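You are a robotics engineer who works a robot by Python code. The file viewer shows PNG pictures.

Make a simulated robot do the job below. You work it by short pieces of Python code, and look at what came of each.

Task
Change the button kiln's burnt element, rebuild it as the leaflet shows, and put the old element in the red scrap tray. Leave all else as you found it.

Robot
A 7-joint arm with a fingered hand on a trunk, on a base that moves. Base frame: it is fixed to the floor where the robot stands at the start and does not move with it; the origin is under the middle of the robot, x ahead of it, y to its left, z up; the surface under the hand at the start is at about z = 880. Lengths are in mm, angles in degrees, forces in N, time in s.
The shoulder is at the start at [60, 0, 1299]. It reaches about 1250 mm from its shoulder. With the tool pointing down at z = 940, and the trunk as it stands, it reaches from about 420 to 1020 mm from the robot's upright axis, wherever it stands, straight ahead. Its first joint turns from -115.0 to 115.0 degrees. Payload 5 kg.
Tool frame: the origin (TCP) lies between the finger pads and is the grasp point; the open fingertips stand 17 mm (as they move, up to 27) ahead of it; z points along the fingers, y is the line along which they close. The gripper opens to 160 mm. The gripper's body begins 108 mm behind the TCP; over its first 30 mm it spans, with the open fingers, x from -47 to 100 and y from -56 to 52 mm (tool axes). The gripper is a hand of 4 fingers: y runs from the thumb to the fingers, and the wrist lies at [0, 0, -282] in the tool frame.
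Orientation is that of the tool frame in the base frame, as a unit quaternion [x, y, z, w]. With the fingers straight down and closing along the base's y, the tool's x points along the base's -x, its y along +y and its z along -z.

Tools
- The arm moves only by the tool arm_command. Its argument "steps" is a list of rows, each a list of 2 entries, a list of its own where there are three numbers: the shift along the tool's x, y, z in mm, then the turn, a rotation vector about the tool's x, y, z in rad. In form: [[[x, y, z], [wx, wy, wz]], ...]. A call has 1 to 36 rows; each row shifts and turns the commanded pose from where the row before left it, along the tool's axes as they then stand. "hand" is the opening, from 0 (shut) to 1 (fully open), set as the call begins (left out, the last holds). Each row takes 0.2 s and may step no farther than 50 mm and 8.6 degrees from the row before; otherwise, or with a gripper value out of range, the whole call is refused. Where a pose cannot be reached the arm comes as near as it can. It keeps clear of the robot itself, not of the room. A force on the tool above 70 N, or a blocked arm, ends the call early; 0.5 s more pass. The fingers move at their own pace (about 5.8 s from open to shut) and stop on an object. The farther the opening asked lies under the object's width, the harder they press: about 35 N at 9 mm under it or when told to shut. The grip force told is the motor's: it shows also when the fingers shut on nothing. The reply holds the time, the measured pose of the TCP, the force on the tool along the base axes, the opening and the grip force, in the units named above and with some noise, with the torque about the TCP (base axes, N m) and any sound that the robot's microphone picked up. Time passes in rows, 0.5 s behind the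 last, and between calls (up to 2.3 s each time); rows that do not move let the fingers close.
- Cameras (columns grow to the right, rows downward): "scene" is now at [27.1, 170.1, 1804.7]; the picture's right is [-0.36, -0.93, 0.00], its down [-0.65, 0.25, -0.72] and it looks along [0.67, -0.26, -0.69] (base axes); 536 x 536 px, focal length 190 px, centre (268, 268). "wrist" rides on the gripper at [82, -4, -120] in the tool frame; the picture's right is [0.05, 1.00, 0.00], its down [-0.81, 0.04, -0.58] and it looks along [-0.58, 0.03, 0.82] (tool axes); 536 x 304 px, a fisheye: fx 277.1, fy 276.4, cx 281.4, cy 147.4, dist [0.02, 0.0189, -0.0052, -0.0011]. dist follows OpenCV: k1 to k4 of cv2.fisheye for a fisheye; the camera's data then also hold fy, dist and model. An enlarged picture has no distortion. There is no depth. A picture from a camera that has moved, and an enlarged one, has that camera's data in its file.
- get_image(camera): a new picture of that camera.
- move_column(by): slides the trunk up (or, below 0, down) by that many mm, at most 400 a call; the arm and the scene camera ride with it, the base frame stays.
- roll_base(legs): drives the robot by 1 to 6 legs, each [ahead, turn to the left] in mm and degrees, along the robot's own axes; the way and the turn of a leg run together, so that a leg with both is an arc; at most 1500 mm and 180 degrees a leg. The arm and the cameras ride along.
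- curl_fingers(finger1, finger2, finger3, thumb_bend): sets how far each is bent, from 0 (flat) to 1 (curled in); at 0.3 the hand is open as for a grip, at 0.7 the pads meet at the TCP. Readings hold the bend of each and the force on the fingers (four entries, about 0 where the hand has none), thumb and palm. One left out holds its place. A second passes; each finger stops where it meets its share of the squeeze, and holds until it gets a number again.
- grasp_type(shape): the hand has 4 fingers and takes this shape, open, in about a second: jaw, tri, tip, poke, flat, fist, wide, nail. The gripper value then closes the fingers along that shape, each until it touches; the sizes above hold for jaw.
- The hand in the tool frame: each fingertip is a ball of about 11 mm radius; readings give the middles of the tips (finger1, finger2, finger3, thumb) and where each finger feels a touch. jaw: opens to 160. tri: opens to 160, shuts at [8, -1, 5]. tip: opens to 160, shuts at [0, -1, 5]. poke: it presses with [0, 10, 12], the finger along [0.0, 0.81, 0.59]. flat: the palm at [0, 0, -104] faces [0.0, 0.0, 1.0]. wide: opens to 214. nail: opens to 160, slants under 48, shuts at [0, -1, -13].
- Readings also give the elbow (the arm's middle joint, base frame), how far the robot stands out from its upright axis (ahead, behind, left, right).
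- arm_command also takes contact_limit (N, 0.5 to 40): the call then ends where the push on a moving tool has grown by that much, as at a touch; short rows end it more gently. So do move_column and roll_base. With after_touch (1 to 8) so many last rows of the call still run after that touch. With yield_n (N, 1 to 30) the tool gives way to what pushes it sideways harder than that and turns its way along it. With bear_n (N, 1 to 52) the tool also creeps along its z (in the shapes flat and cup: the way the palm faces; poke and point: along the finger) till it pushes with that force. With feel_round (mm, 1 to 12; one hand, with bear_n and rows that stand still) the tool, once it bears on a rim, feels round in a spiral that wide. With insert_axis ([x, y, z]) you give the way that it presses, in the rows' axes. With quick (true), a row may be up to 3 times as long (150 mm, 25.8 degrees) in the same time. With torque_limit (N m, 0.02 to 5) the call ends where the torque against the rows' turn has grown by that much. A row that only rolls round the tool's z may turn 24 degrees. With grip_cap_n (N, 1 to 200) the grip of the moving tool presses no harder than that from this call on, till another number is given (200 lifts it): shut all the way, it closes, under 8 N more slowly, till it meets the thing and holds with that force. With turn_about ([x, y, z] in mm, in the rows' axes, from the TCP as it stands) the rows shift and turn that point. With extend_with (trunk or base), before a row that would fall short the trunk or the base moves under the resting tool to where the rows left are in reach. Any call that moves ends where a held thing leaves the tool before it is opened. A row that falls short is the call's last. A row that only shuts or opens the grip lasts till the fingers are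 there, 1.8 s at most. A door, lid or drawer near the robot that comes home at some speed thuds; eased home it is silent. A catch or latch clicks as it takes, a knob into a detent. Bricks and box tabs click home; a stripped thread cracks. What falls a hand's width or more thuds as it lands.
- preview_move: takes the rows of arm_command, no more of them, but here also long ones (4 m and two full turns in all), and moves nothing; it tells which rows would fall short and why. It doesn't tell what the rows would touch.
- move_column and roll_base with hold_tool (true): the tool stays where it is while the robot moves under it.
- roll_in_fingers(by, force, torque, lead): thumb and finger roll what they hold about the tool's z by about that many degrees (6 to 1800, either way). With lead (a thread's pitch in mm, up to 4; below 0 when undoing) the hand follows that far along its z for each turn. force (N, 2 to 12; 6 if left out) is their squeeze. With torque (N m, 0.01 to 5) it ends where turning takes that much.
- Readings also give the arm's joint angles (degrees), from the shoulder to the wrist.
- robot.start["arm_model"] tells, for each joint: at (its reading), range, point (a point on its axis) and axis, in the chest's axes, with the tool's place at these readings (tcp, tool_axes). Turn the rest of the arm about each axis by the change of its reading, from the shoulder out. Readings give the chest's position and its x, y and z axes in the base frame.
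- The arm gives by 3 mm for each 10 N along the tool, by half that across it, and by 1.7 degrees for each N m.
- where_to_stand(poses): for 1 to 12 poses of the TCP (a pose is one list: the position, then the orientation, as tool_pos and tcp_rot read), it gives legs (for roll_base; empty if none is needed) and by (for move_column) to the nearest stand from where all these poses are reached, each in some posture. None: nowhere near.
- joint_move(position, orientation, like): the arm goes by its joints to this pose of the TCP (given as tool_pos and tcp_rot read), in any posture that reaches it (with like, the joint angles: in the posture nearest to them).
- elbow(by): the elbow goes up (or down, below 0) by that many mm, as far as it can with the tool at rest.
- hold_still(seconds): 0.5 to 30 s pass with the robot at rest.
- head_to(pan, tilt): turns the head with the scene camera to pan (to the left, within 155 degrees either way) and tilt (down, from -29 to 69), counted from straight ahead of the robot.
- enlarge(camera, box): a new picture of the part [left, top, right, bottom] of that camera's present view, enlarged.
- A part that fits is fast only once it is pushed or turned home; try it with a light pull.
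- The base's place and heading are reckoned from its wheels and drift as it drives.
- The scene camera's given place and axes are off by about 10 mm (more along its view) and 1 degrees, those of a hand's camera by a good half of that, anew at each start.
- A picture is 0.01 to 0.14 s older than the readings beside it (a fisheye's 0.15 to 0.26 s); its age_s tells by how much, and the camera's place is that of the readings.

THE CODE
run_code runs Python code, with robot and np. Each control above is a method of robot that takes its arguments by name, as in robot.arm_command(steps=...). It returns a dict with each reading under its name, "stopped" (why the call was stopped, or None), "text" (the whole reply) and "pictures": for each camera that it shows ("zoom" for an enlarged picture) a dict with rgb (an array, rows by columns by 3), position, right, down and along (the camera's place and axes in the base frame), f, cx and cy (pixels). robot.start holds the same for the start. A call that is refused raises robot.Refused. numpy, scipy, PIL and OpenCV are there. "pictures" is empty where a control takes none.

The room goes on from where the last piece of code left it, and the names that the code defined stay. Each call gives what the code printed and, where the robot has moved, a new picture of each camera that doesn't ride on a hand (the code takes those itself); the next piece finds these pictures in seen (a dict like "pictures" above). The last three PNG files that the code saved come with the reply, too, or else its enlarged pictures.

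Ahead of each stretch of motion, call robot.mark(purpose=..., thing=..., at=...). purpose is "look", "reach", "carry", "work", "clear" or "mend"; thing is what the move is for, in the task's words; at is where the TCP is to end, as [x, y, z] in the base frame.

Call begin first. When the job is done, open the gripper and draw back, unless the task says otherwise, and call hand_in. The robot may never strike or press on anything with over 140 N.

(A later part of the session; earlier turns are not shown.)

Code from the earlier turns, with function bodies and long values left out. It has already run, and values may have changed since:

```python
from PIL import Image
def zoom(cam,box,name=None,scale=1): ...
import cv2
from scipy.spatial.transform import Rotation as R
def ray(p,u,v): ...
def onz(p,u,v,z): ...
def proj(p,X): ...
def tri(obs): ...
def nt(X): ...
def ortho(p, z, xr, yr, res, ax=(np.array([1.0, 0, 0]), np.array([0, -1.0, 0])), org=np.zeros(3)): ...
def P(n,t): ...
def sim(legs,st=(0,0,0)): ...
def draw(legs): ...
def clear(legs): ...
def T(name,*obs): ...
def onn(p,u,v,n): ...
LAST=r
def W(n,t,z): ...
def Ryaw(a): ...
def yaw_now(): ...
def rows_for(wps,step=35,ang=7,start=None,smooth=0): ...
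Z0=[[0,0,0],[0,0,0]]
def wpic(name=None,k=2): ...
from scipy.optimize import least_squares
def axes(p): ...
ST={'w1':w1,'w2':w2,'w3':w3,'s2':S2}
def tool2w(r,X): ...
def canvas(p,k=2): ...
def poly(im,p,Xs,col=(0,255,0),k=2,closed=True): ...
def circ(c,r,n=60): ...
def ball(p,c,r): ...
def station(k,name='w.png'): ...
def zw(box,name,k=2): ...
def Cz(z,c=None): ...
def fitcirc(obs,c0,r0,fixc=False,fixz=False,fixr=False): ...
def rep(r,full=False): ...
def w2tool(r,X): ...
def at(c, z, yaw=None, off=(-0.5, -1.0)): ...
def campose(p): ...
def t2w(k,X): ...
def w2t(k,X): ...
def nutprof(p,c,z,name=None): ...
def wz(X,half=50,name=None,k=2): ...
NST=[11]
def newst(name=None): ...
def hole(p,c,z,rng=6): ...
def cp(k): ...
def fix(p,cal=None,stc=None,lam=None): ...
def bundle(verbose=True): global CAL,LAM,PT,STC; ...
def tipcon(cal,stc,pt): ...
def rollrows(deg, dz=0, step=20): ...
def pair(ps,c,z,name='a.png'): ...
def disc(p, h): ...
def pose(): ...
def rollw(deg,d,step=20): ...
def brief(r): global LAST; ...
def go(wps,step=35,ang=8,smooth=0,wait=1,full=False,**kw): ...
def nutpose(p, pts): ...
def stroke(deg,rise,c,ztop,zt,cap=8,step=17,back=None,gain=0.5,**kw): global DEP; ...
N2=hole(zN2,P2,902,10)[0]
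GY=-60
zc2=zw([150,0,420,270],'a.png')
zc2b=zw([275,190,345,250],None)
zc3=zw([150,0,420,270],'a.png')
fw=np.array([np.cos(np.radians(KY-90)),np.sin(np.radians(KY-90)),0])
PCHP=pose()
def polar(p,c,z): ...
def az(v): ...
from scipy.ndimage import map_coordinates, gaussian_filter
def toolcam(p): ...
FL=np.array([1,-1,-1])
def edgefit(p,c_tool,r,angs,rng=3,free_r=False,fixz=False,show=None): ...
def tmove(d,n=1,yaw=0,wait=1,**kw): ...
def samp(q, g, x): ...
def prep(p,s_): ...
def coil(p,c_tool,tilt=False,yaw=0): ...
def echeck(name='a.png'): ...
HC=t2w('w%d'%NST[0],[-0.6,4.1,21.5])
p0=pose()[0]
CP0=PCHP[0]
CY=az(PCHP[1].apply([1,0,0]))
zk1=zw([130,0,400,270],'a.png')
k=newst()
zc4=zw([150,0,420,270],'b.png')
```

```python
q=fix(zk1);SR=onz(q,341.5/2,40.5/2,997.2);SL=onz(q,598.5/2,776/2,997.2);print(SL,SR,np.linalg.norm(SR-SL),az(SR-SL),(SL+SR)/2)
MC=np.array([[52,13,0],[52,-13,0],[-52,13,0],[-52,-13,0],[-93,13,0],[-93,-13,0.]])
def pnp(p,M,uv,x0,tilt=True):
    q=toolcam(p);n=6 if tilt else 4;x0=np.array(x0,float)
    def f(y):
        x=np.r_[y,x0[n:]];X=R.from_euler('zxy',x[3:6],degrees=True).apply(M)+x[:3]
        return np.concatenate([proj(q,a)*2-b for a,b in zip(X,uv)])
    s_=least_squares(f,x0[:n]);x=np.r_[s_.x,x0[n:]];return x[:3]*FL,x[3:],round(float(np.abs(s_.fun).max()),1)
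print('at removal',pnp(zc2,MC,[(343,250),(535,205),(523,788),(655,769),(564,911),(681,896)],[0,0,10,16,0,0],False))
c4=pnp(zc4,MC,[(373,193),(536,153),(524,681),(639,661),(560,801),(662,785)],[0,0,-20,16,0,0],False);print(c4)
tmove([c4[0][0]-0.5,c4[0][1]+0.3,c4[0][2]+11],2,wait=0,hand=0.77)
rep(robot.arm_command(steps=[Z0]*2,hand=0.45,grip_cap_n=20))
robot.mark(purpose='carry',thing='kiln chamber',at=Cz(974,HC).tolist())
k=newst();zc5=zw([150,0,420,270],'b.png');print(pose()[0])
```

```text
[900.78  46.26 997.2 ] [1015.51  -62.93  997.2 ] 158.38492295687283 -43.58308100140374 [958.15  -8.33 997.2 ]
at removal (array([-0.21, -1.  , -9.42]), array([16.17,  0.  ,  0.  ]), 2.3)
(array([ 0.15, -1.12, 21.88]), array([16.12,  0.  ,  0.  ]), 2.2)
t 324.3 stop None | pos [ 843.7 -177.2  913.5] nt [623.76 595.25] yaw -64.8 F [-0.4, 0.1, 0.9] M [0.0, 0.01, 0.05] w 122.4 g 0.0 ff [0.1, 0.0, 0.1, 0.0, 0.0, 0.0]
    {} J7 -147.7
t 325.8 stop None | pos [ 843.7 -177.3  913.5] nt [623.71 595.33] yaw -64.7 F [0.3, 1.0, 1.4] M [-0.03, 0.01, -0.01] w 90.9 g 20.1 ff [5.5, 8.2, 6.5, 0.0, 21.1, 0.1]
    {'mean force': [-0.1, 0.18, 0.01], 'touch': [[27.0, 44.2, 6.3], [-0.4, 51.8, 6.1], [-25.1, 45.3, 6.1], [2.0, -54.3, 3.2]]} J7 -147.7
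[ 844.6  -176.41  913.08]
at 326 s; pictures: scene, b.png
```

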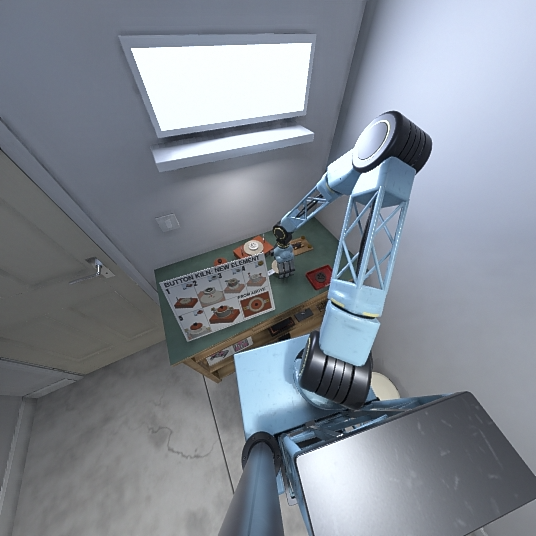

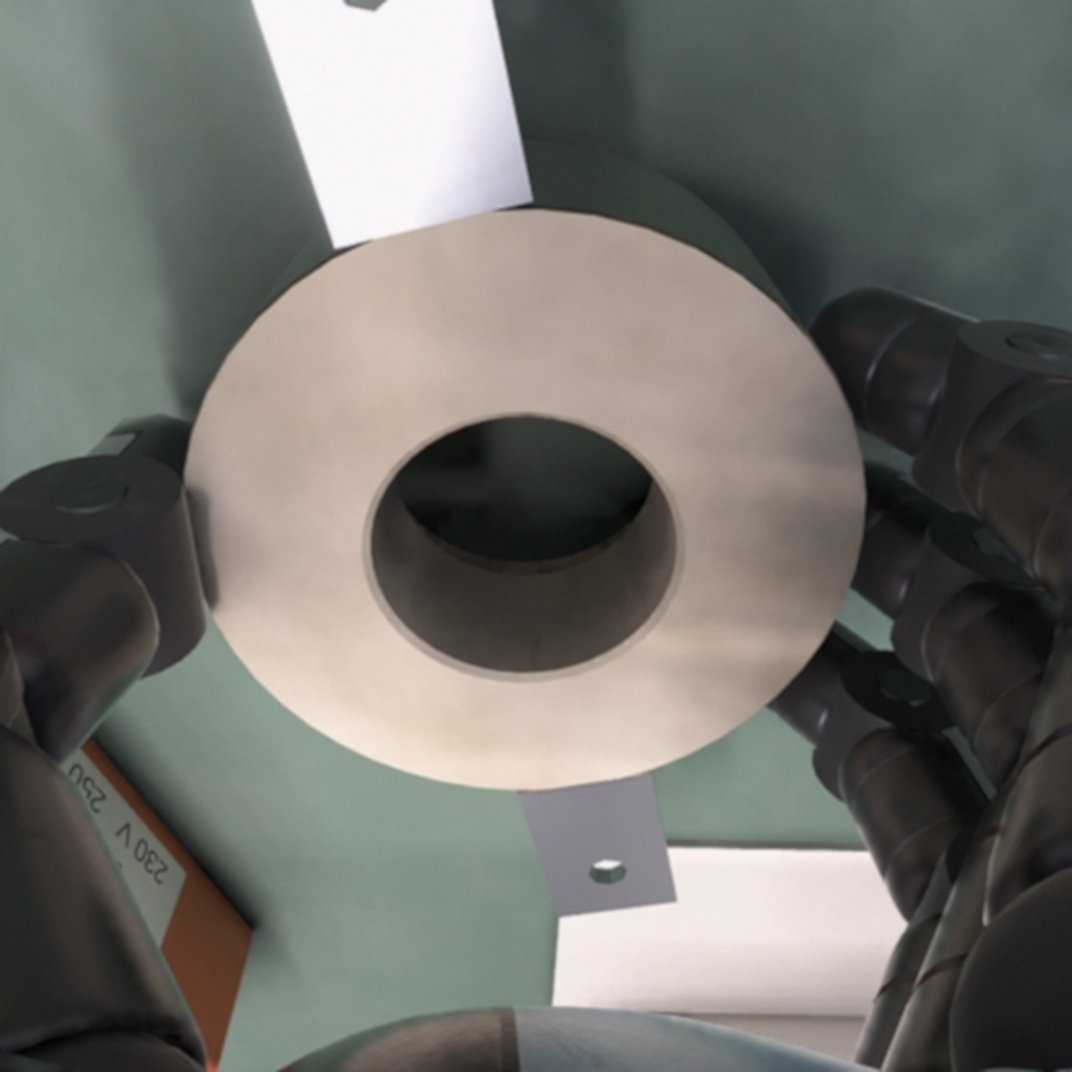

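```python
c5=pnp(zc5,MC,[(334,249),(533,201),(519,793),(652,774),(559,917),(677,901)],[0,0,10,16,0,0],False);print(c5)
KC=np.array([958.7,-8.3,0]);KY=-43.5;JY=KY-c5[1][0];off=c5[0][:2]
p0=pose()[0]
go([(Cz(950,p0),None,15),(W(680,585,1005),GY-3),(at(KC,1020,JY,off)+fw*70,JY),(at(KC,1020,JY,off),JY,24),(at(KC,997,JY,off),JY,8)],step=35,smooth=1,wait=2)
k=newst('w.png');zc6=zw([150,0,420,270],'a.png');print(pose()[0])
zs7=zoom('scene',[228,220,278,270],'b.png',2)
```

```text
(array([  0.54,  -1.72, -11.42]), array([15.95,  0.  ,  0.  ]), 2.1)
t 329.5 stop None | pos [954.8  -9.9 996.6] nt [806.36 511.59] yaw -59.5 F [-0.7, -0.1, -3.9] M [0.0, 0.0, 0.03] w 90.8 g 20.2 ff [5.7, 8.4, 6.6, 0.0, 21.2, 0.0]
    {'mean force': [-0.02, 0.01, -2.78], 'touch': [[26.9, 43.5, 6.1], [-0.9, 50.9, 5.6], [-25.0, 45.1, 6.5], [1.5, -53.8, 3.0]]} J7 -154.9
[955.15 -10.03 997.39]
at 330 s; pictures: scene, w.png, a.png, b.png
```

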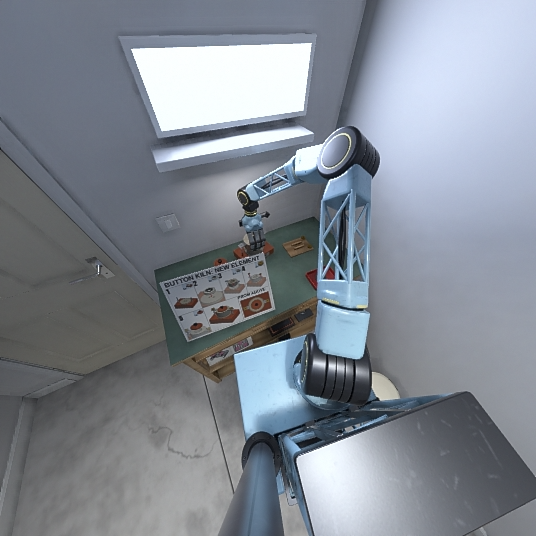

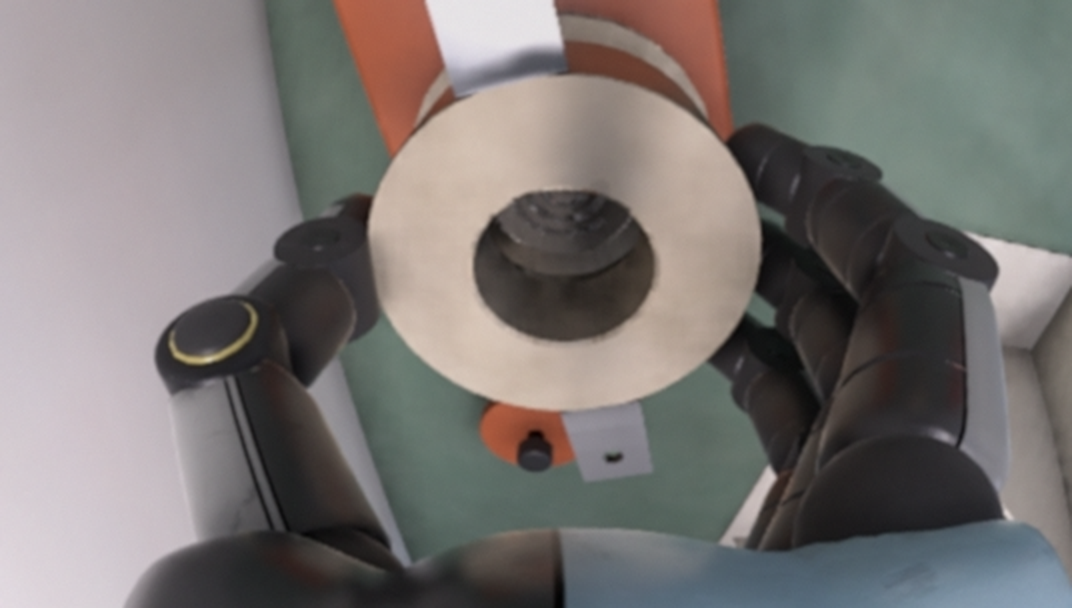

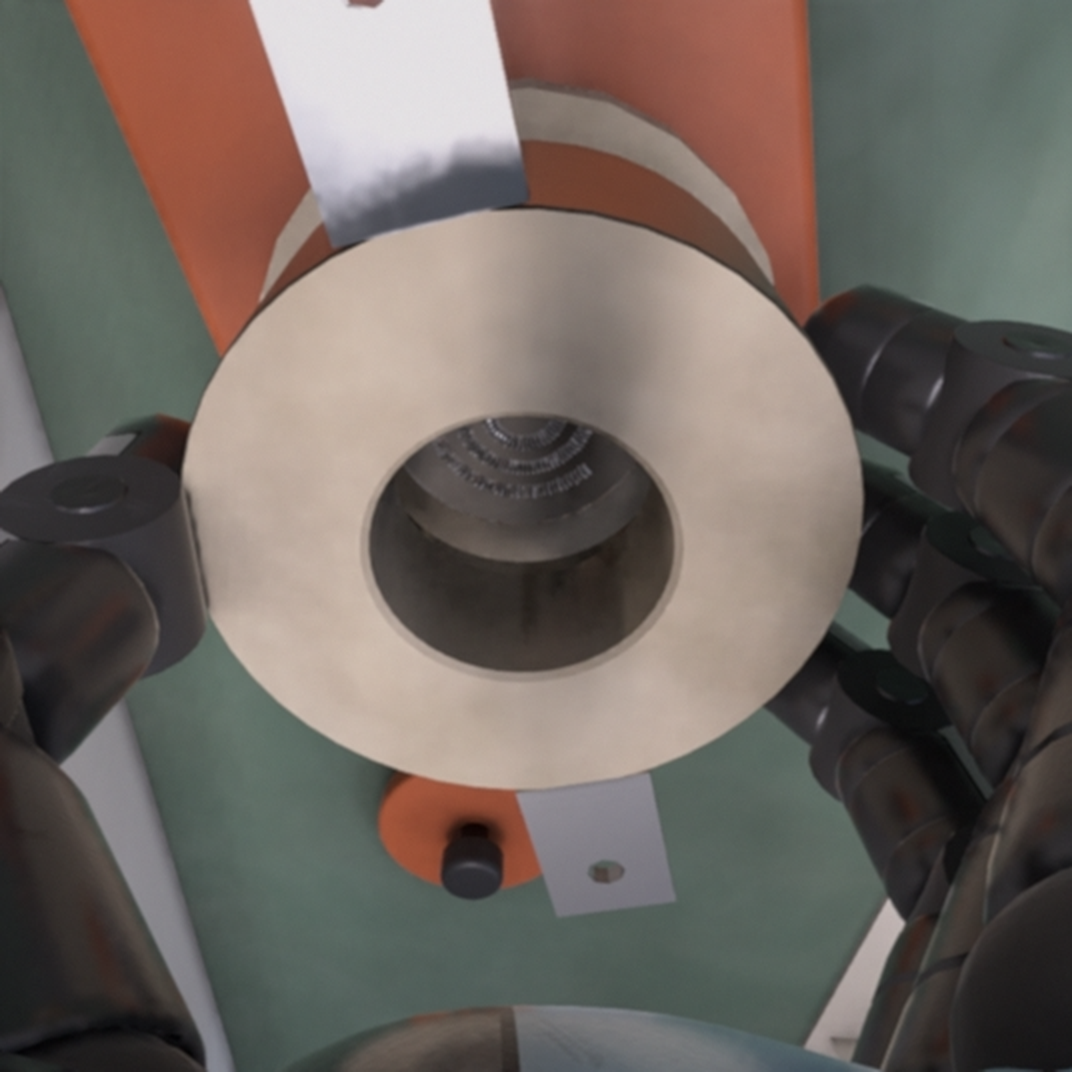

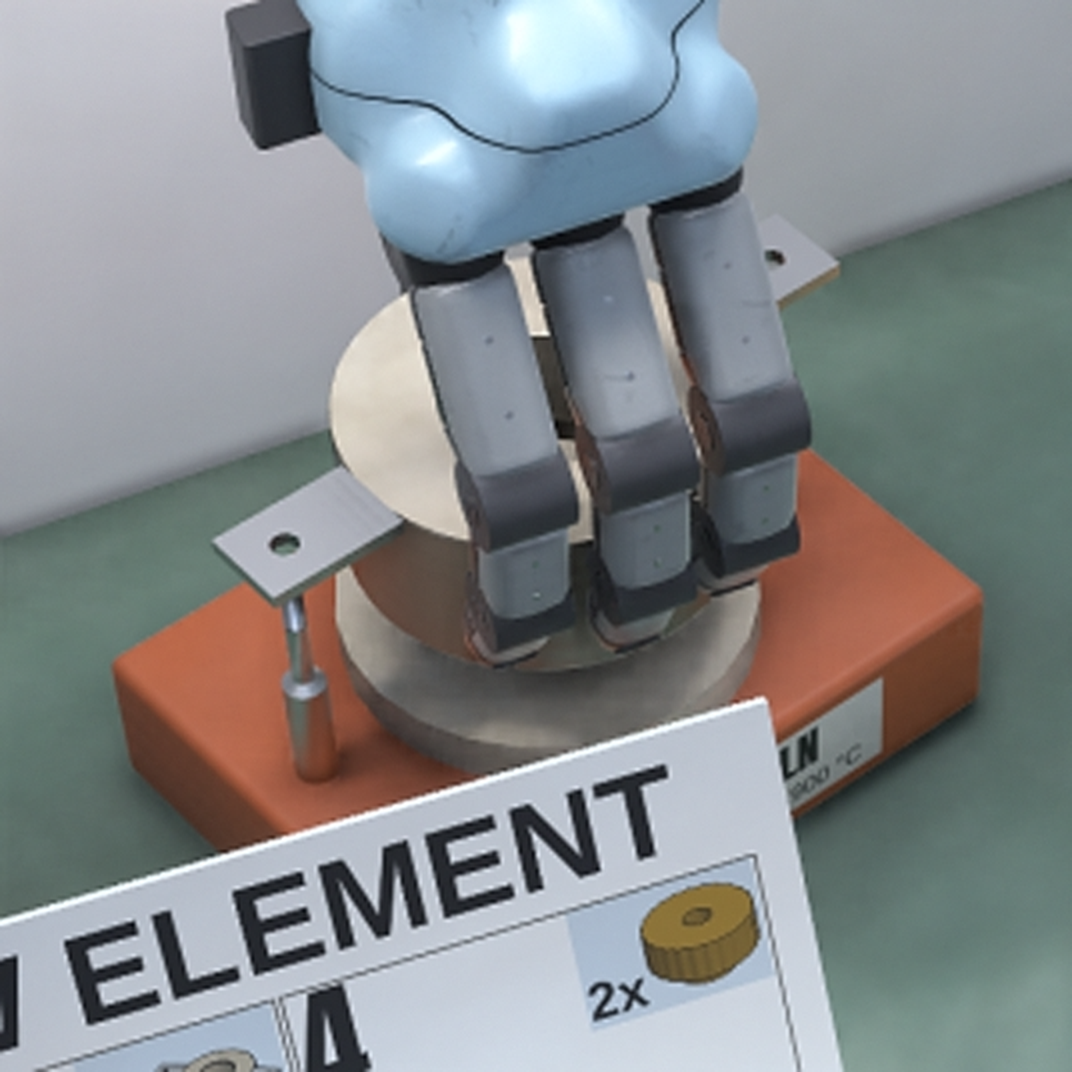

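```python
def xf(x,M): return R.from_euler('zxy',x[3:6],degrees=True).apply(M)+x[:3]
def search(p,x,M,N,w):
    q=toolcam(p);g=gaussian_filter(p['rgb'].astype(float),(0.7,0.7,0));out=[];ss=np.arange(-w,w+1e-6,0.05)
    for m,n_ in zip(M,N):
        X=xf(x,m+ss[:,None]*n_)-q['position']
        u=q['cx']+q['f']*(X@q['right'])/(X@q['along'])-0.5;v=q['cy']+q.get('fy',q['f'])*(X@q['down'])/(X@q['along'])-0.5
        val=np.stack([map_coordinates(g[...,i],[v,u],order=1,mode='nearest') for i in range(3)],1)
        d=np.linalg.norm(gaussian_filter(np.gradient(val,axis=0),(3,0)),axis=1);i=d.argmax();out.append((ss[i],u[i]+.5,v[i]+.5))
    return np.array(out)
def track(p,x0,M,N,ws=(4,1.5,0.8),im=None,n=4):
    x=np.array(x0,float);q=toolcam(p)
    for w in ws:
        o=search(p,x,M,N,w);D=np.array([ray(q,u,v)[1] for _,u,v in o])
        def f(y):
            xx=np.r_[y,x[n:]];Ri=R.from_euler('zxy',xx[3:6],degrees=True).inv();O=Ri.apply(q['position']-xx[:3]);d=Ri.apply(D)
            Pp=O+d*((M[:,2]-O[2])/d[:,2])[:,None];return ((Pp-M)*N).sum(1)
        s_=least_squares(f,x[:n],loss='cauchy',f_scale=0.2);x[:n]=s_.x
    if im is not None:
        for _,u,v in o: cv2.circle(im,(int(u*2),int(v*2)),2,(0,255,0),-1)
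    return x,round(float(np.median(np.abs(s_.fun))),3)
def arc(r,z,angs): a=np.radians(angs);N=np.stack([np.cos(a),np.sin(a),0*a],1);return N*r+[0,0,z],N
def line(a,b,n_,k): return np.linspace(a,b,k),np.tile(np.array(n_,float),(k,1))
def cat(L): return np.vstack([l[0] for l in L]),np.vstack([l[1] for l in L])
XR=np.array([-0.21,1.0,9.42,16.17,0,0])
MK,NK=cat([line([22,70,-64.5],[75,70,-64.5],[0,1,0],20),line([0,-70,-64.5],[40,-70,-64.5],[0,-1,0],20),arc(57.3,-45.3,np.arange(-68,-18,2)),arc(57.3,-45.3,np.arange(24,42,2))])
MH,NH=cat([line([54,13,0],[66,13,0],[0,1,0],8),line([54,-13,0],[62,-13,0],[0,-1,0],6),line([-58,-13,0],[-90,-13,0],[0,-1,0],12),line([-58,13,0],[-88,13,0],[0,1,0],12),line([-93,-11,0],[-93,-5,0],[-1,0,0],4),arc(53,0.5,np.r_[np.arange(-140,-128,3),np.arange(-165,-140,3),np.arange(100,140,3),np.arange(45,60,3),np.arange(-60,-22,3)])])
MK=MK+search(zc2,XR,MK,NK,2)[:,:1]*NK;MH=MH+search(zc2,XR,MH,NH,1.2)[:,:1]*NH
XH=np.array([0.54,1.72,11.42,15.95,0,0])
def ccheck(p,name='a.png'):
    global XH
    im=canvas(p);x0=np.r_[w2t(p['st'],Cz(983.5,KC))*FL,KY-az(campose(ST[p['st']])[1].apply([1,0,0])),0,0]
    xk,e1=track(p,x0,MK,NK,im=im);XH,e2=track(p,XH,MH,NH,(1.5,0.8),im=im)
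    Image.fromarray(im).save(name);d=(xk-XH)[:4]*[1,-1,-1,1]
    print('init',x0[:4],'kiln',xk[:4],e1,'chamber',XH[:4],e2,'to go (tool xyz, yaw)',d);return d
ccheck(zc3);d=ccheck(zc6)
Image.fromarray(zc2b['rgb']).save('b.png')
```

```text
init [  1.22  -0.27 -33.91  15.98] kiln [  1.34   1.17 -33.16  16.09] 0.083 chamber [-0.31  1.3   9.2  16.19] 0.046 to go (tool xyz, yaw) [ 1.64  0.13 42.36 -0.1 ]
init [  0.13   3.82 -14.3   15.95] kiln [  0.7    4.18 -15.23  16.25] 0.098 chamber [ 0.49  2.23 11.05 15.88] 0.073 to go (tool xyz, yaw) [ 0.21 -1.94 26.28  0.38]
at 330 s; pictures: a.png, b.png
```

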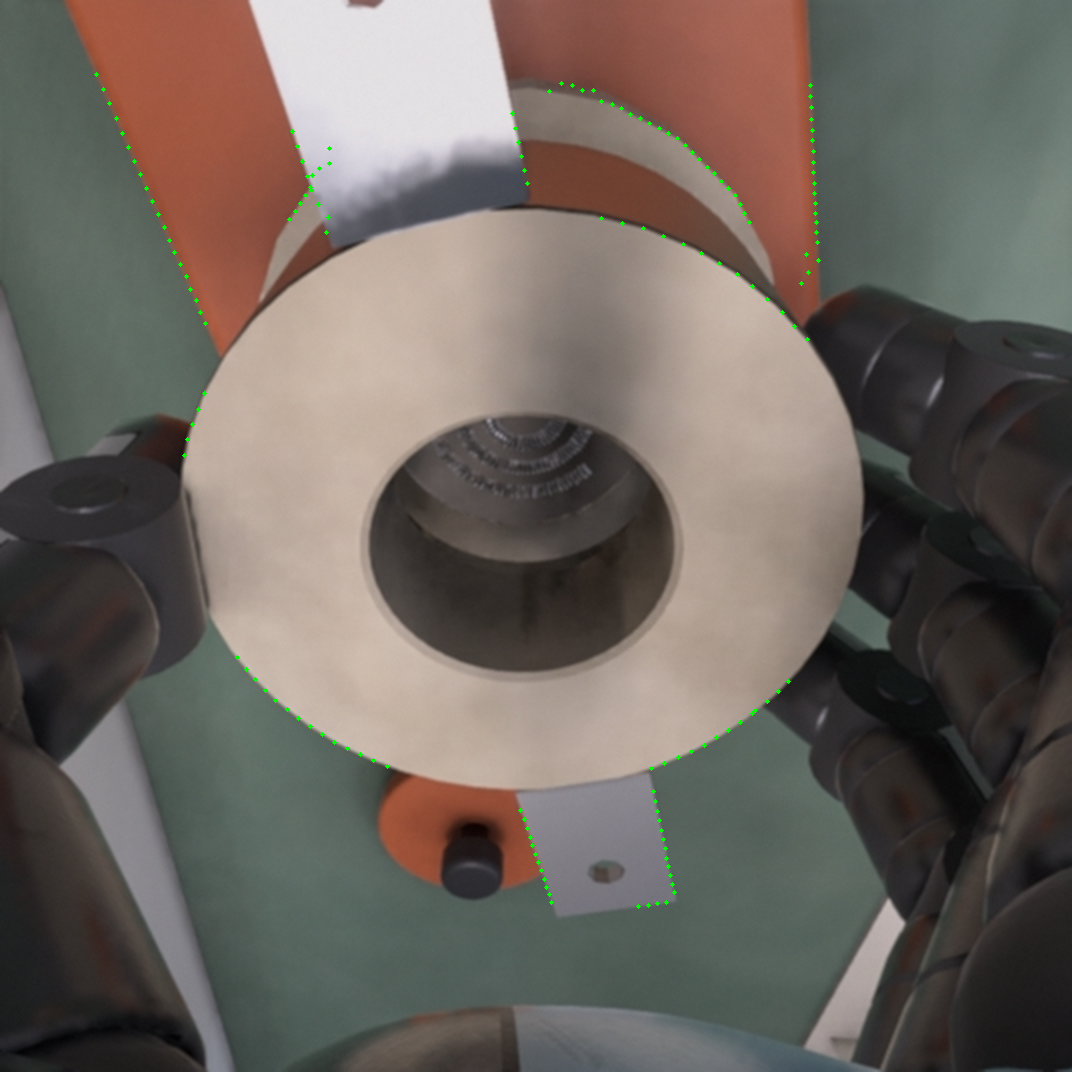

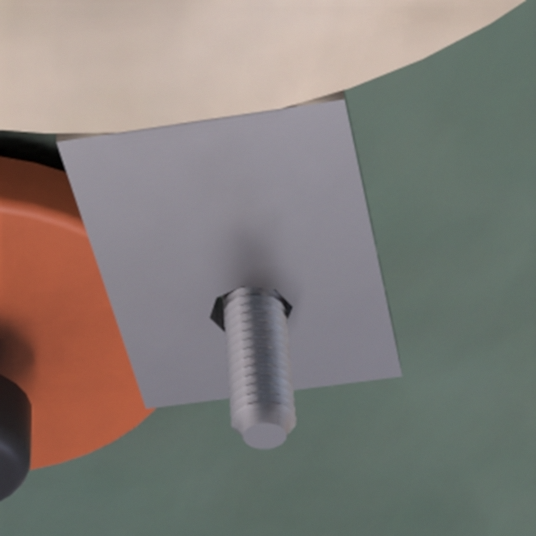

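```python
tmove([0.1,-1.7,6],2,yaw=0.3,wait=2)
k=newst();z_=zw([150,0,420,270],None);d=ccheck(z_)
```

```text
t 330.4 stop None | pos [956.8 -10.5 991.4] nt [807.75 513.16] yaw -59.5 F [0.4, 0.0, -3.0] M [0.02, 0.01, 0.02] w 90.8 g 19.6 ff [5.7, 8.5, 6.5, 0.0, 21.2, 0.0]
    {'mean force': [0.28, -0.06, -3.2], 'touch': [[27.6, 43.9, 6.1], [-0.4, 51.0, 5.7], [-25.1, 45.2, 6.1], [0.9, -54.1, 2.7]]} J7 -154.7
init [ 1.05  2.17 -8.78 16.  ] kiln [ 0.79  2.93 -8.87 16.35] 0.088 chamber [ 0.49  2.23 11.03 15.87] 0.056 to go (tool xyz, yaw) [ 0.3  -0.7  19.9   0.48]
at 330 s; pictures: scene, a.png
```

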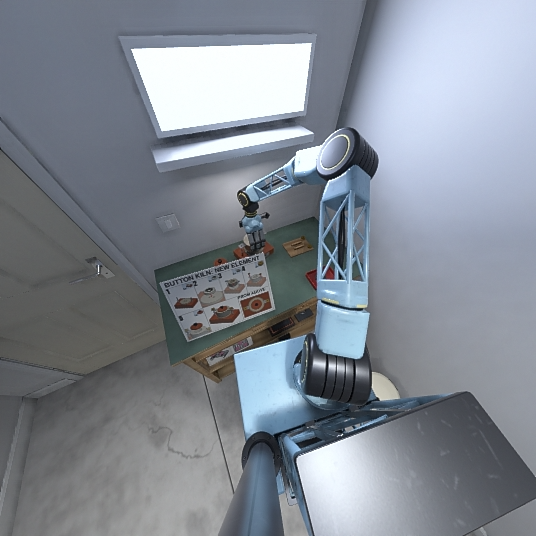

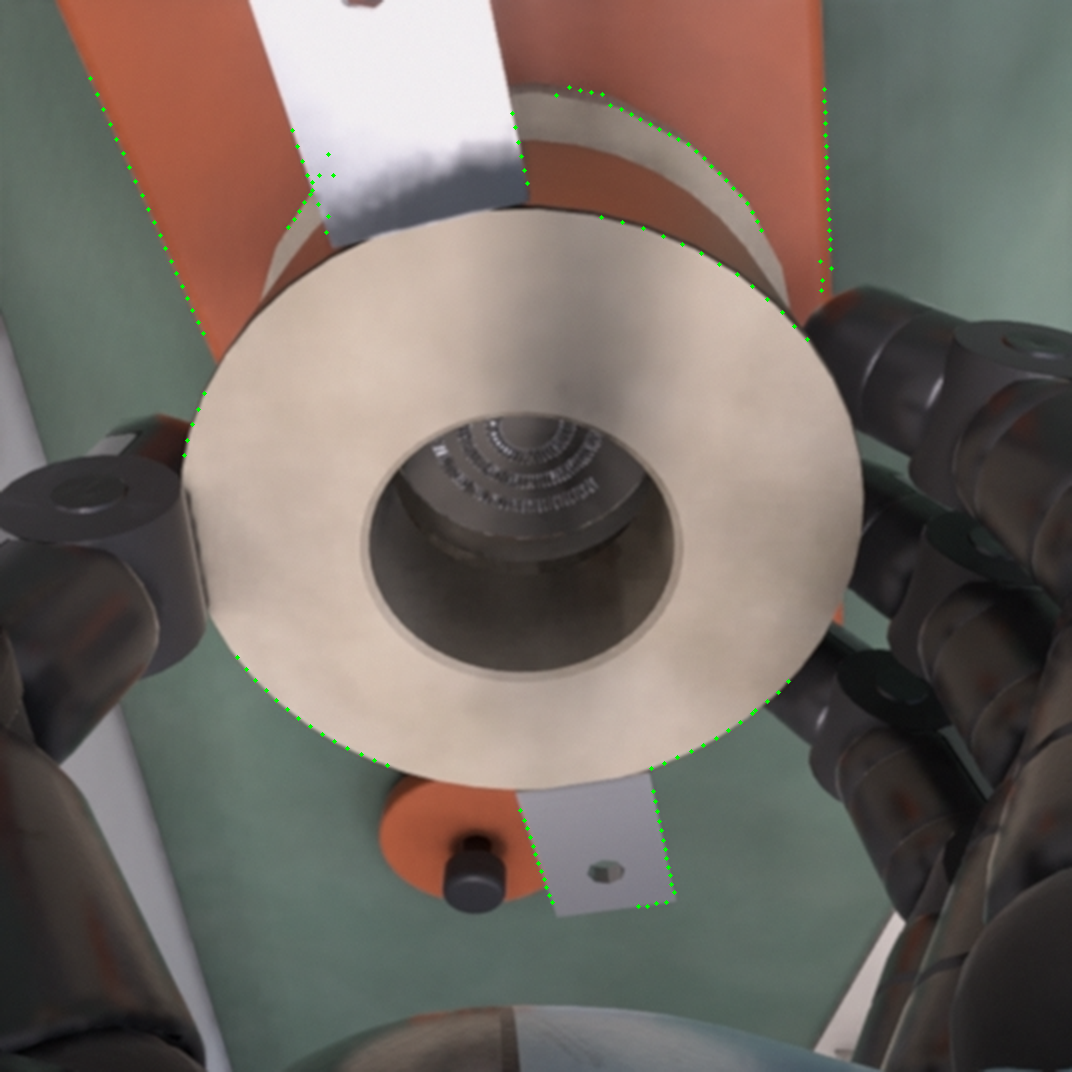

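```python
rep(robot.arm_command(steps=[[[0.1,-0.4,1.0],[0,0,-np.radians(0.35)]]]+[[[0,0,1.3],[0,0,0]]]*6+[[[0,0,2],[0,0,0]]]*8,contact_limit=3.5))
k=newst('w.png');z_=zw([150,0,420,270],None);d=ccheck(z_);print(pose()[0])
zs7=zoom('scene',[228,220,278,270],'b.png',2)
```

```text
t 331.8 stop stopped in row 4: the force on the tool changed by as much as was asked; the commanded pose now lies on the row's line, as far along as the tool got | pos [958.   -9.1 988.7] nt [809.5 512.6] yaw -59.1 F [-0.1, -0.9, -1.7] M [0.01, 0.04, 0.0] w 90.8 g 20.6 ff [5.9, 8.4, 6.6, 0.0, 21.1, 0.1]
    {'touch': [[27.0, 43.7, 6.4], [-1.3, 51.3, 6.3], [-24.7, 44.8, 6.2], [1.6, -54.2, 3.2]]} J7 -155.3
    ["stopped in row 4: the force on the tool changed by as much as was asked; the commanded pose now lies on the row's line, as far along as the tool got"]
init [-1.93  0.44 -7.01 15.56] kiln [-0.7   1.71 -6.26 15.81] 0.08 chamber [ 0.51  2.21 11.13 15.88] 0.095 to go (tool xyz, yaw) [-1.21  0.5  17.39 -0.06]
[958.86  -9.8  989.87]
at 332 s; pictures: scene, w.png, a.png, b.png
```

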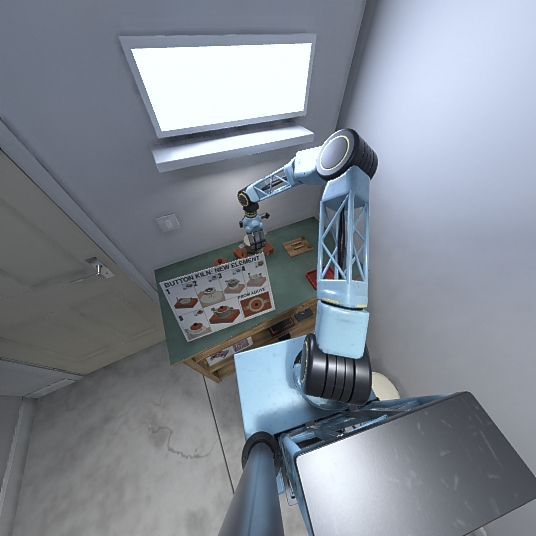

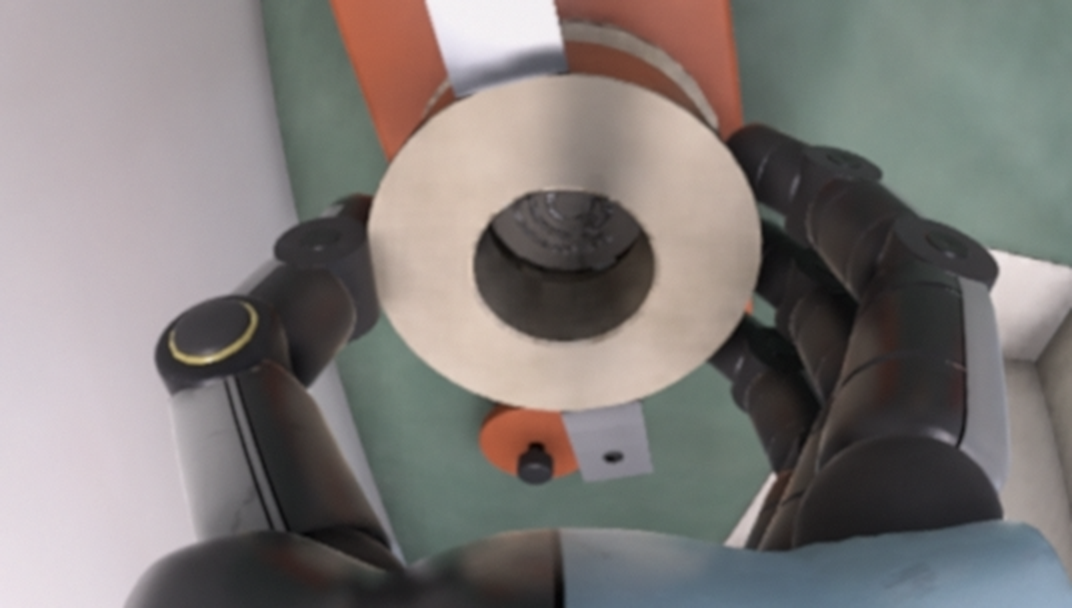

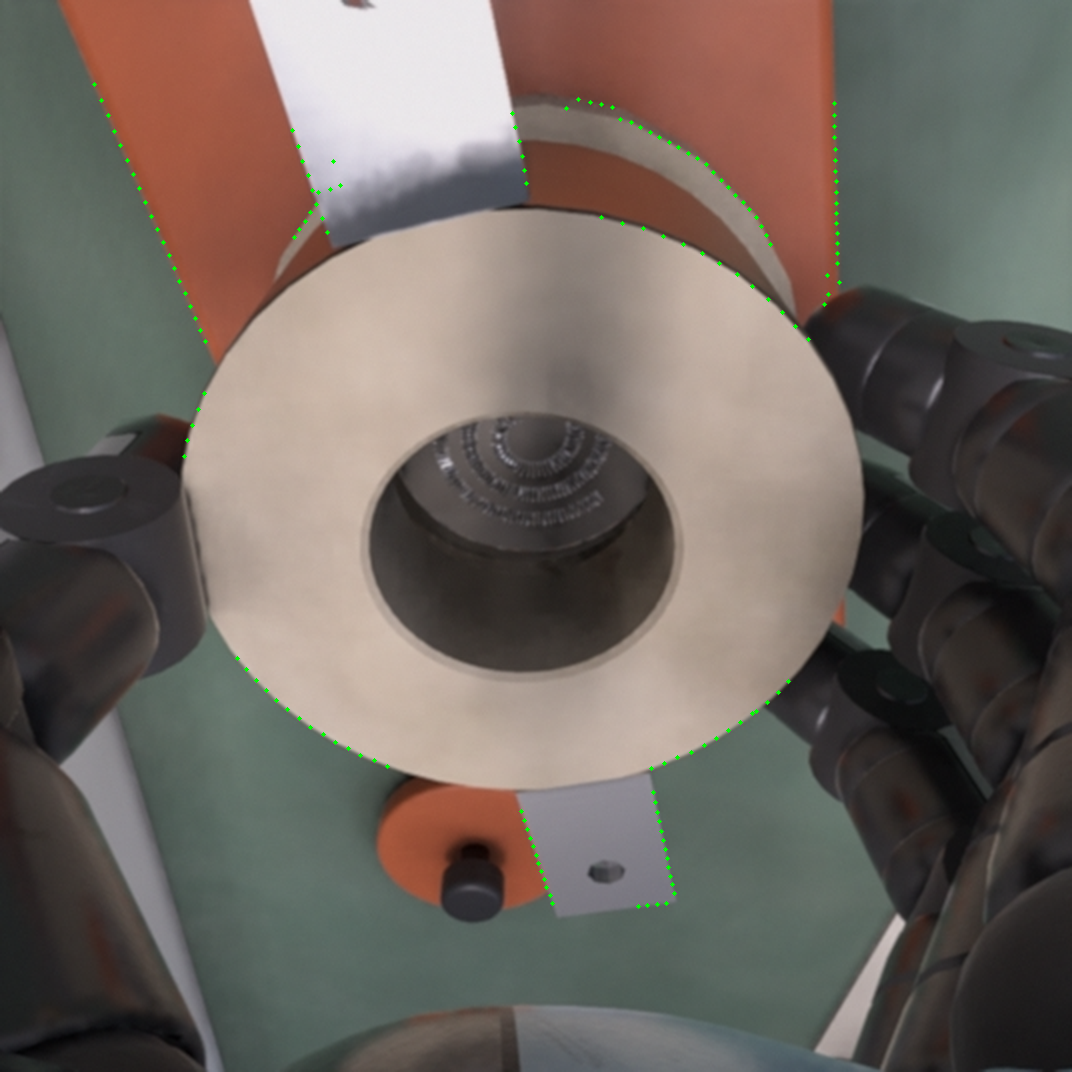

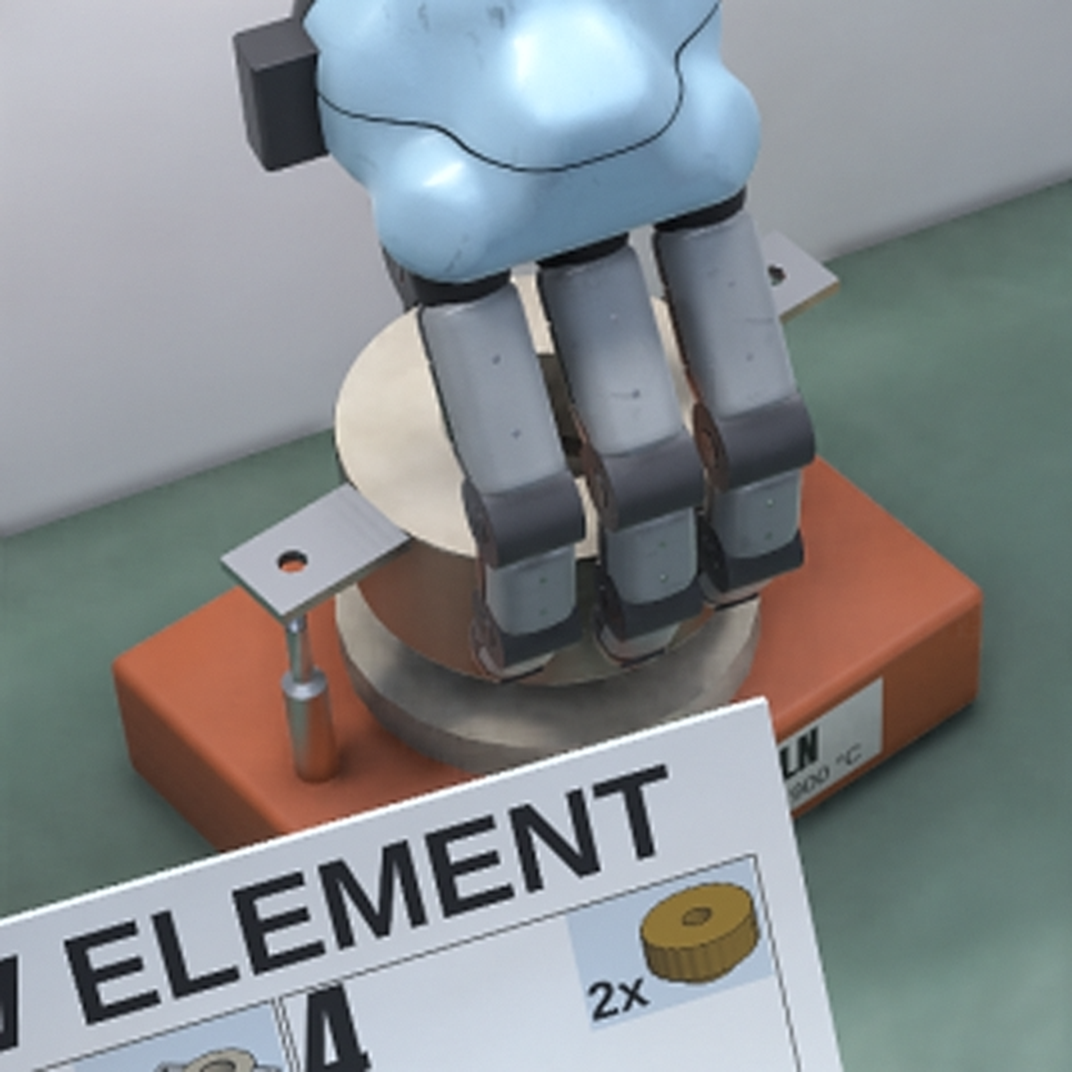

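```python
tmove([-1.0,0.7,-0.2],1,wait=1)
k=newst();z_=zw([150,0,420,270],None);d=ccheck(z_)
rep(robot.arm_command(steps=[[[0.5*d[0],0.5*(d[1]+0.3),0.8],[0,0,0]]]+[[[0,0,1.2],[0,0,0]]]*4+[[[0,0,2],[0,0,0]]]*8,contact_limit=4.5))
k=newst('w.png');z_=zw([150,0,420,270],None);d=ccheck(z_);print(pose()[0])
zs7=zoom('scene',[228,220,278,270],'b.png',2)
```

```text
t 332.4 stop None | pos [955.7  -9.9 990. ] nt [807.13 512.07] yaw -59.0 F [-0.9, 0.0, -2.7] M [0.03, -0.01, 0.02] w 90.8 g 19.7 ff [5.8, 8.3, 6.7, 0.0, 21.3, 0.0]
    {'touch': [[27.5, 44.9, 5.5], [-0.5, 51.5, 6.1], [-24.9, 45.0, 5.4], [0.9, -54.5, 3.5]]} J7 -155.1
init [-0.03  1.89 -5.52 15.54] kiln [ 0.42  2.29 -5.93 15.77] 0.07 chamber [ 0.48  2.21 11.   15.87] 0.064 to go (tool xyz, yaw) [-0.06 -0.08 16.93 -0.1 ]
t 335.6 stop stopped in row 13: the force on the tool changed by as much as was asked; the commanded pose now lies on the row's line, as far along as the tool got | pos [955.4  -7.8 972.2] nt [807.98 510.13] yaw -59.0 F [-0.1, -0.2, -1.1] M [-0.06, 0.09, -0.02] w 90.6 g 19.9 ff [5.9, 8.4, 6.7, 0.1, 21.5, 0.0]
    {'touch': [[27.5, 44.3, 6.0], [-1.0, 51.8, 5.7], [-25.0, 45.3, 5.9], [0.3, -53.2, 2.5]]} J7 -154.6
    ["stopped in row 13: the force on the tool changed by as much as was asked; the commanded pose now lies on the row's line, as far along as the tool got"]
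init [ 1.46  1.68 10.55 15.5 ] kiln [ 1.73  3.11 10.89 16.  ] 0.096 chamber [ 0.47  2.26 11.07 15.89] 0.08 to go (tool xyz, yaw) [ 1.26 -0.85  0.18  0.12]
[956.1   -7.89 972.69]
at 336 s; pictures: scene, w.png, a.png, b.png
```

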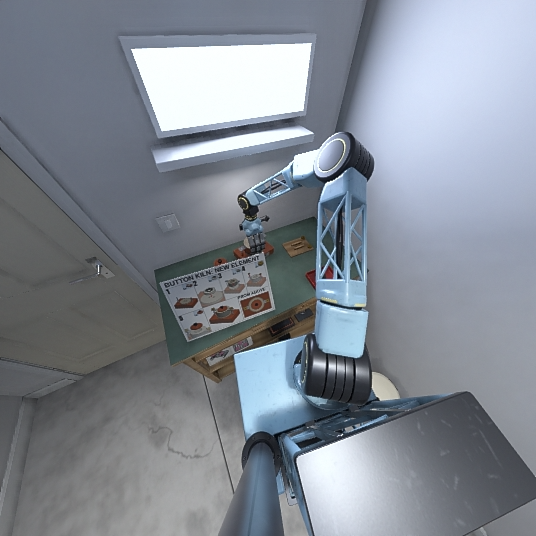

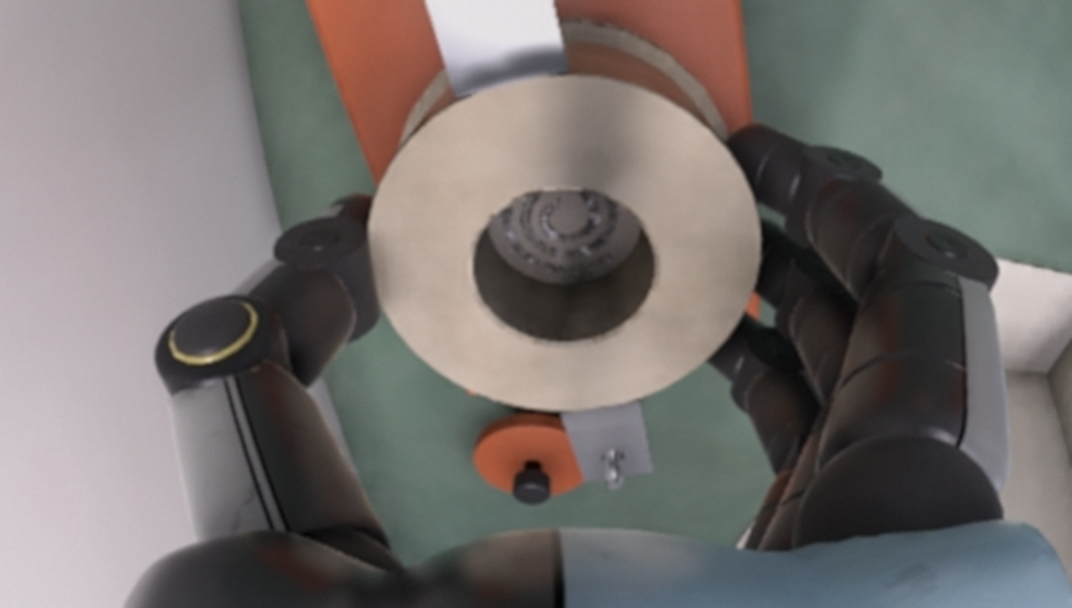

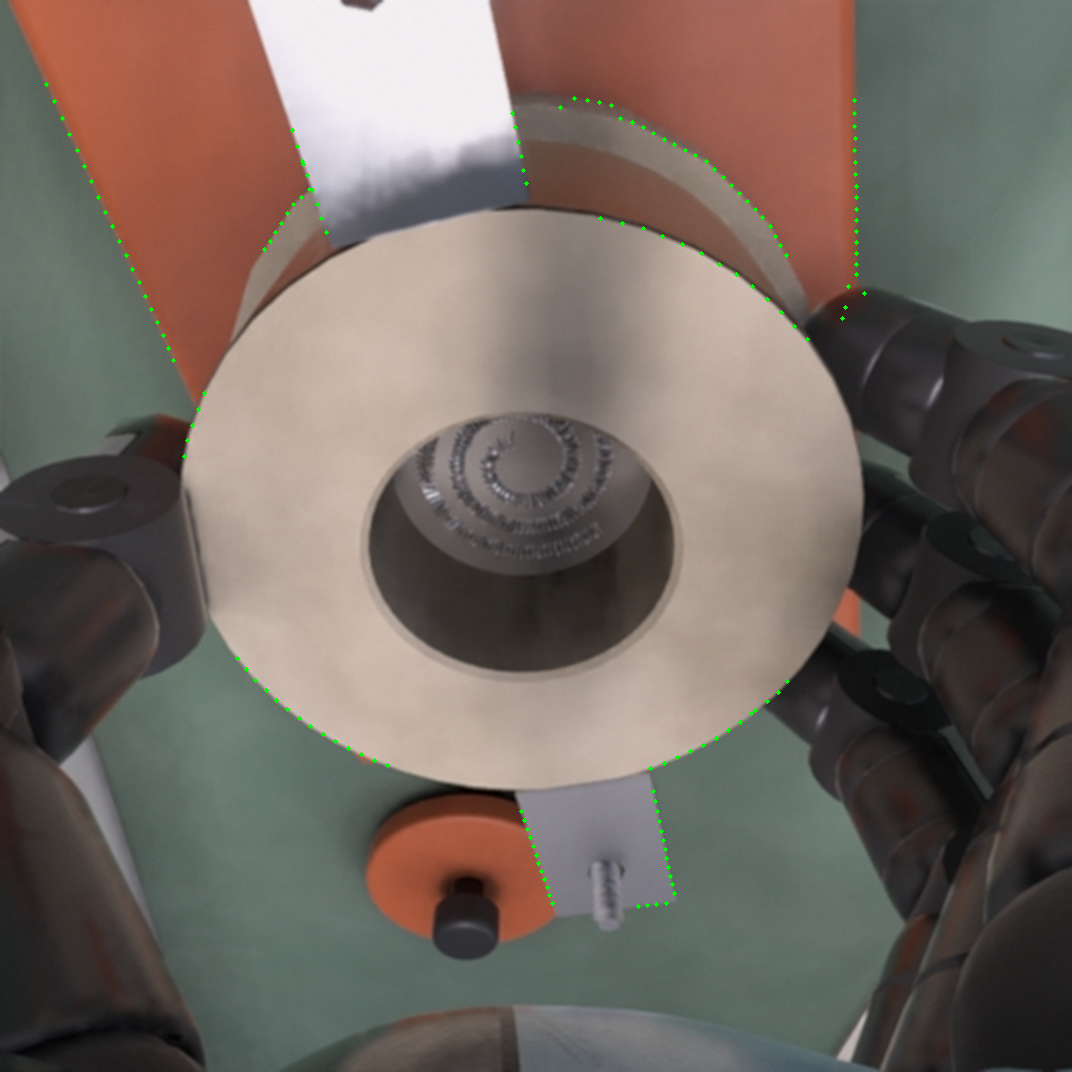

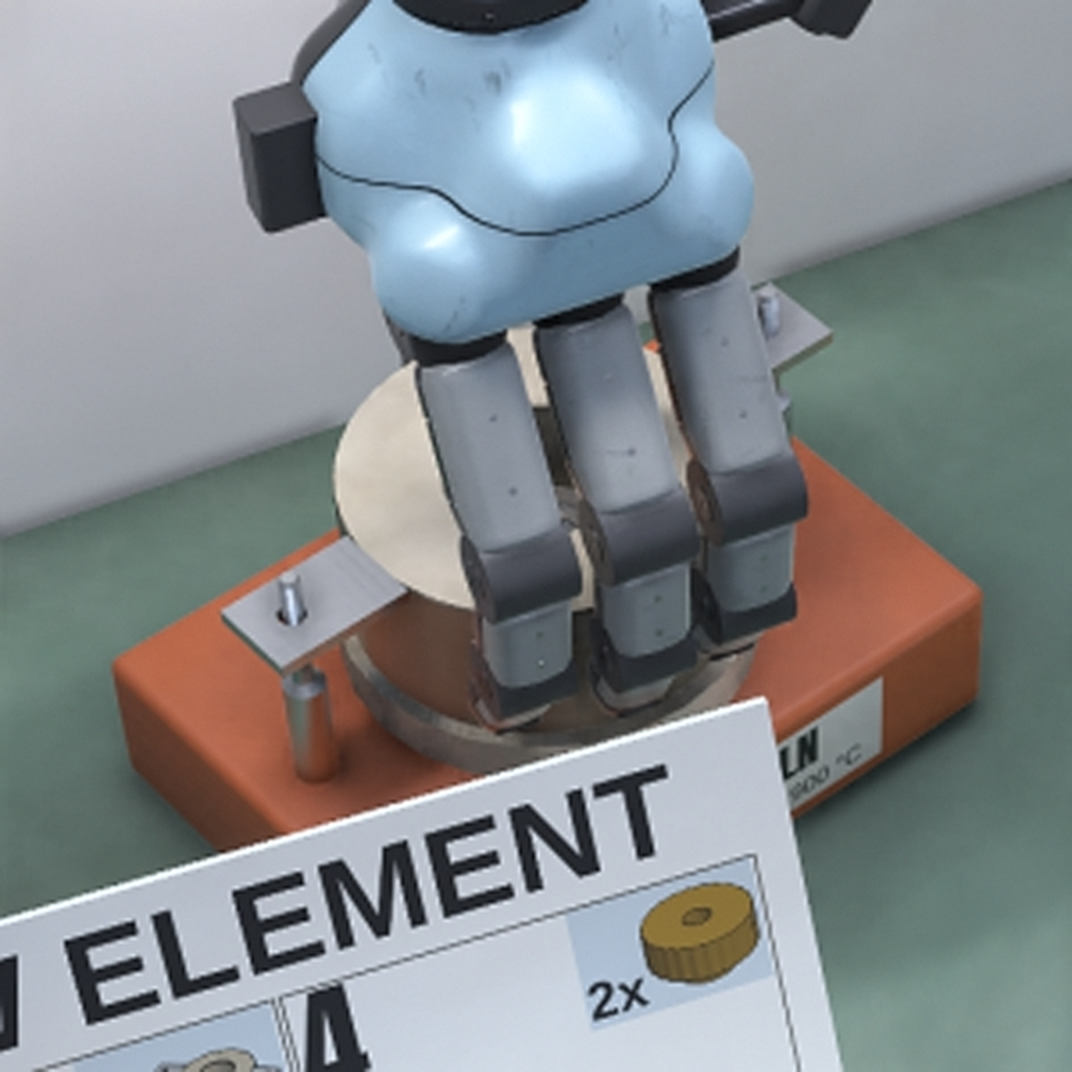

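```python
rep(robot.arm_command(steps=[[[0.6,-0.3,0.3],[0,0,0]],[[0,0,1.2],[0,0,0]],Z0]))
k=newst();z_=zw([150,0,420,270],None);d=ccheck(z_)
robot.mark(purpose='clear',thing='kiln chamber',at=Cz(1030,KC).tolist())
rep(robot.arm_command(steps=[Z0],hand=0.8))
p0=pose()[0]
robot.mark(purpose='reach',thing='right nut',at=Cz(908,N2).tolist())
go([(Cz(1032,p0),None,20),(W(790,560,1038),-66)],smooth=1)
k=newst('w.png');zk2=zw([130,0,400,270],'a.png');KK2=k
go([(W(745,700,1025),-82)],step=40,wait=0)
rep(robot.grasp_type(shape='tip'))
go([(Cz(985,N2),-100,25),(at(N2,935,-100,(0,-0.5)),-100,6)],smooth=1,hand=0.25,wait=2)
k=newst();z_=wz(Cz(902,N2),60,'b.png');h,sc=hole(z_,N2,902);print(h,sc,w2t(k,h))
```

```text
t 336.2 stop None | pos [955.4  -7.8 972. ] nt [807.98 510.13] yaw -59.0 F [-0.6, 1.2, 2.6] M [-0.07, 0.1, 0.0] w 90.6 g 19.5 ff [5.8, 8.3, 6.9, 0.0, 21.8, 0.0]
    {'touch': [[27.3, 45.0, 6.6], [-0.8, 51.8, 6.6], [-25.5, 44.7, 5.6], [0.8, -53.5, 3.1]]} J7 -154.6
init [ 1.5   1.67 10.72 15.49] kiln [ 1.73  3.04 11.09 15.96] 0.086 chamber [ 0.49  2.23 11.34 15.89] 0.087 to go (tool xyz, yaw) [ 1.24 -0.81  0.25  0.07]
t 338.4 stop None | pos [955.6  -7.8 972.1] nt [808.15 510.23] yaw -59.0 F [-0.1, 0.6, 0.1] M [0.02, 0.03, 0.01] w 128.0 g 0.0 ff [0.1, 0.0, 0.0, 0.1, 0.0, 0.0]
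    {'mean force': [-0.23, 0.15, -0.16]} J7 -154.5
t 340.3 stop None | pos [ 966.4  -61.7 1037.2] nt [788.92 561.74] yaw -66.0 F [-0.2, 0.6, 1.0] M [-0.03, 0.01, 0.04] w 129.2 g 0.0 ff [0.0, 0.0, 0.1, 0.0, 0.0, 0.1]
    {} J7 -154.5
t 341.5 stop None | pos [1001.3 -203.3 1024.4] nt [743.97 700.49] yaw -81.8 F [0.3, 0.2, -0.1] M [-0.02, 0.01, -0.01] w 129.2 g 0.1 ff [0.0, 0.0, 0.0, 0.1, 0.1, 0.0]
    {} J7 -152.4
t 342.4 stop None | pos [1001.  -203.7 1024.4] nt [743.5  700.67] yaw -81.7 F [0.2, 0.8, -0.3] M [-0.02, 0.01, -0.04] w 159.2 g 0.1 ff [0.0, 0.1, 0.0, 0.0, 0.0, 0.0]
    {} J7 -152.3
t 346.1 stop None | pos [1036.1 -346.2  935. ] nt [698.24 840.29] yaw -100.0 F [-0.5, 0.2, -0.5] M [0.0, -0.02, 0.0] w 39.2 g 0.0 ff [0.1, 0.0, 0.0, 0.0, 0.0, 0.0]
    {'mean force': [0.25, 0.1, -0.52]} J7 -147.2
[1039.32 -345.55  902.  ] 0.85 [ 1.04 -2.85 32.74]
at 346 s; pictures: scene, w.png, a.png, b.png
```

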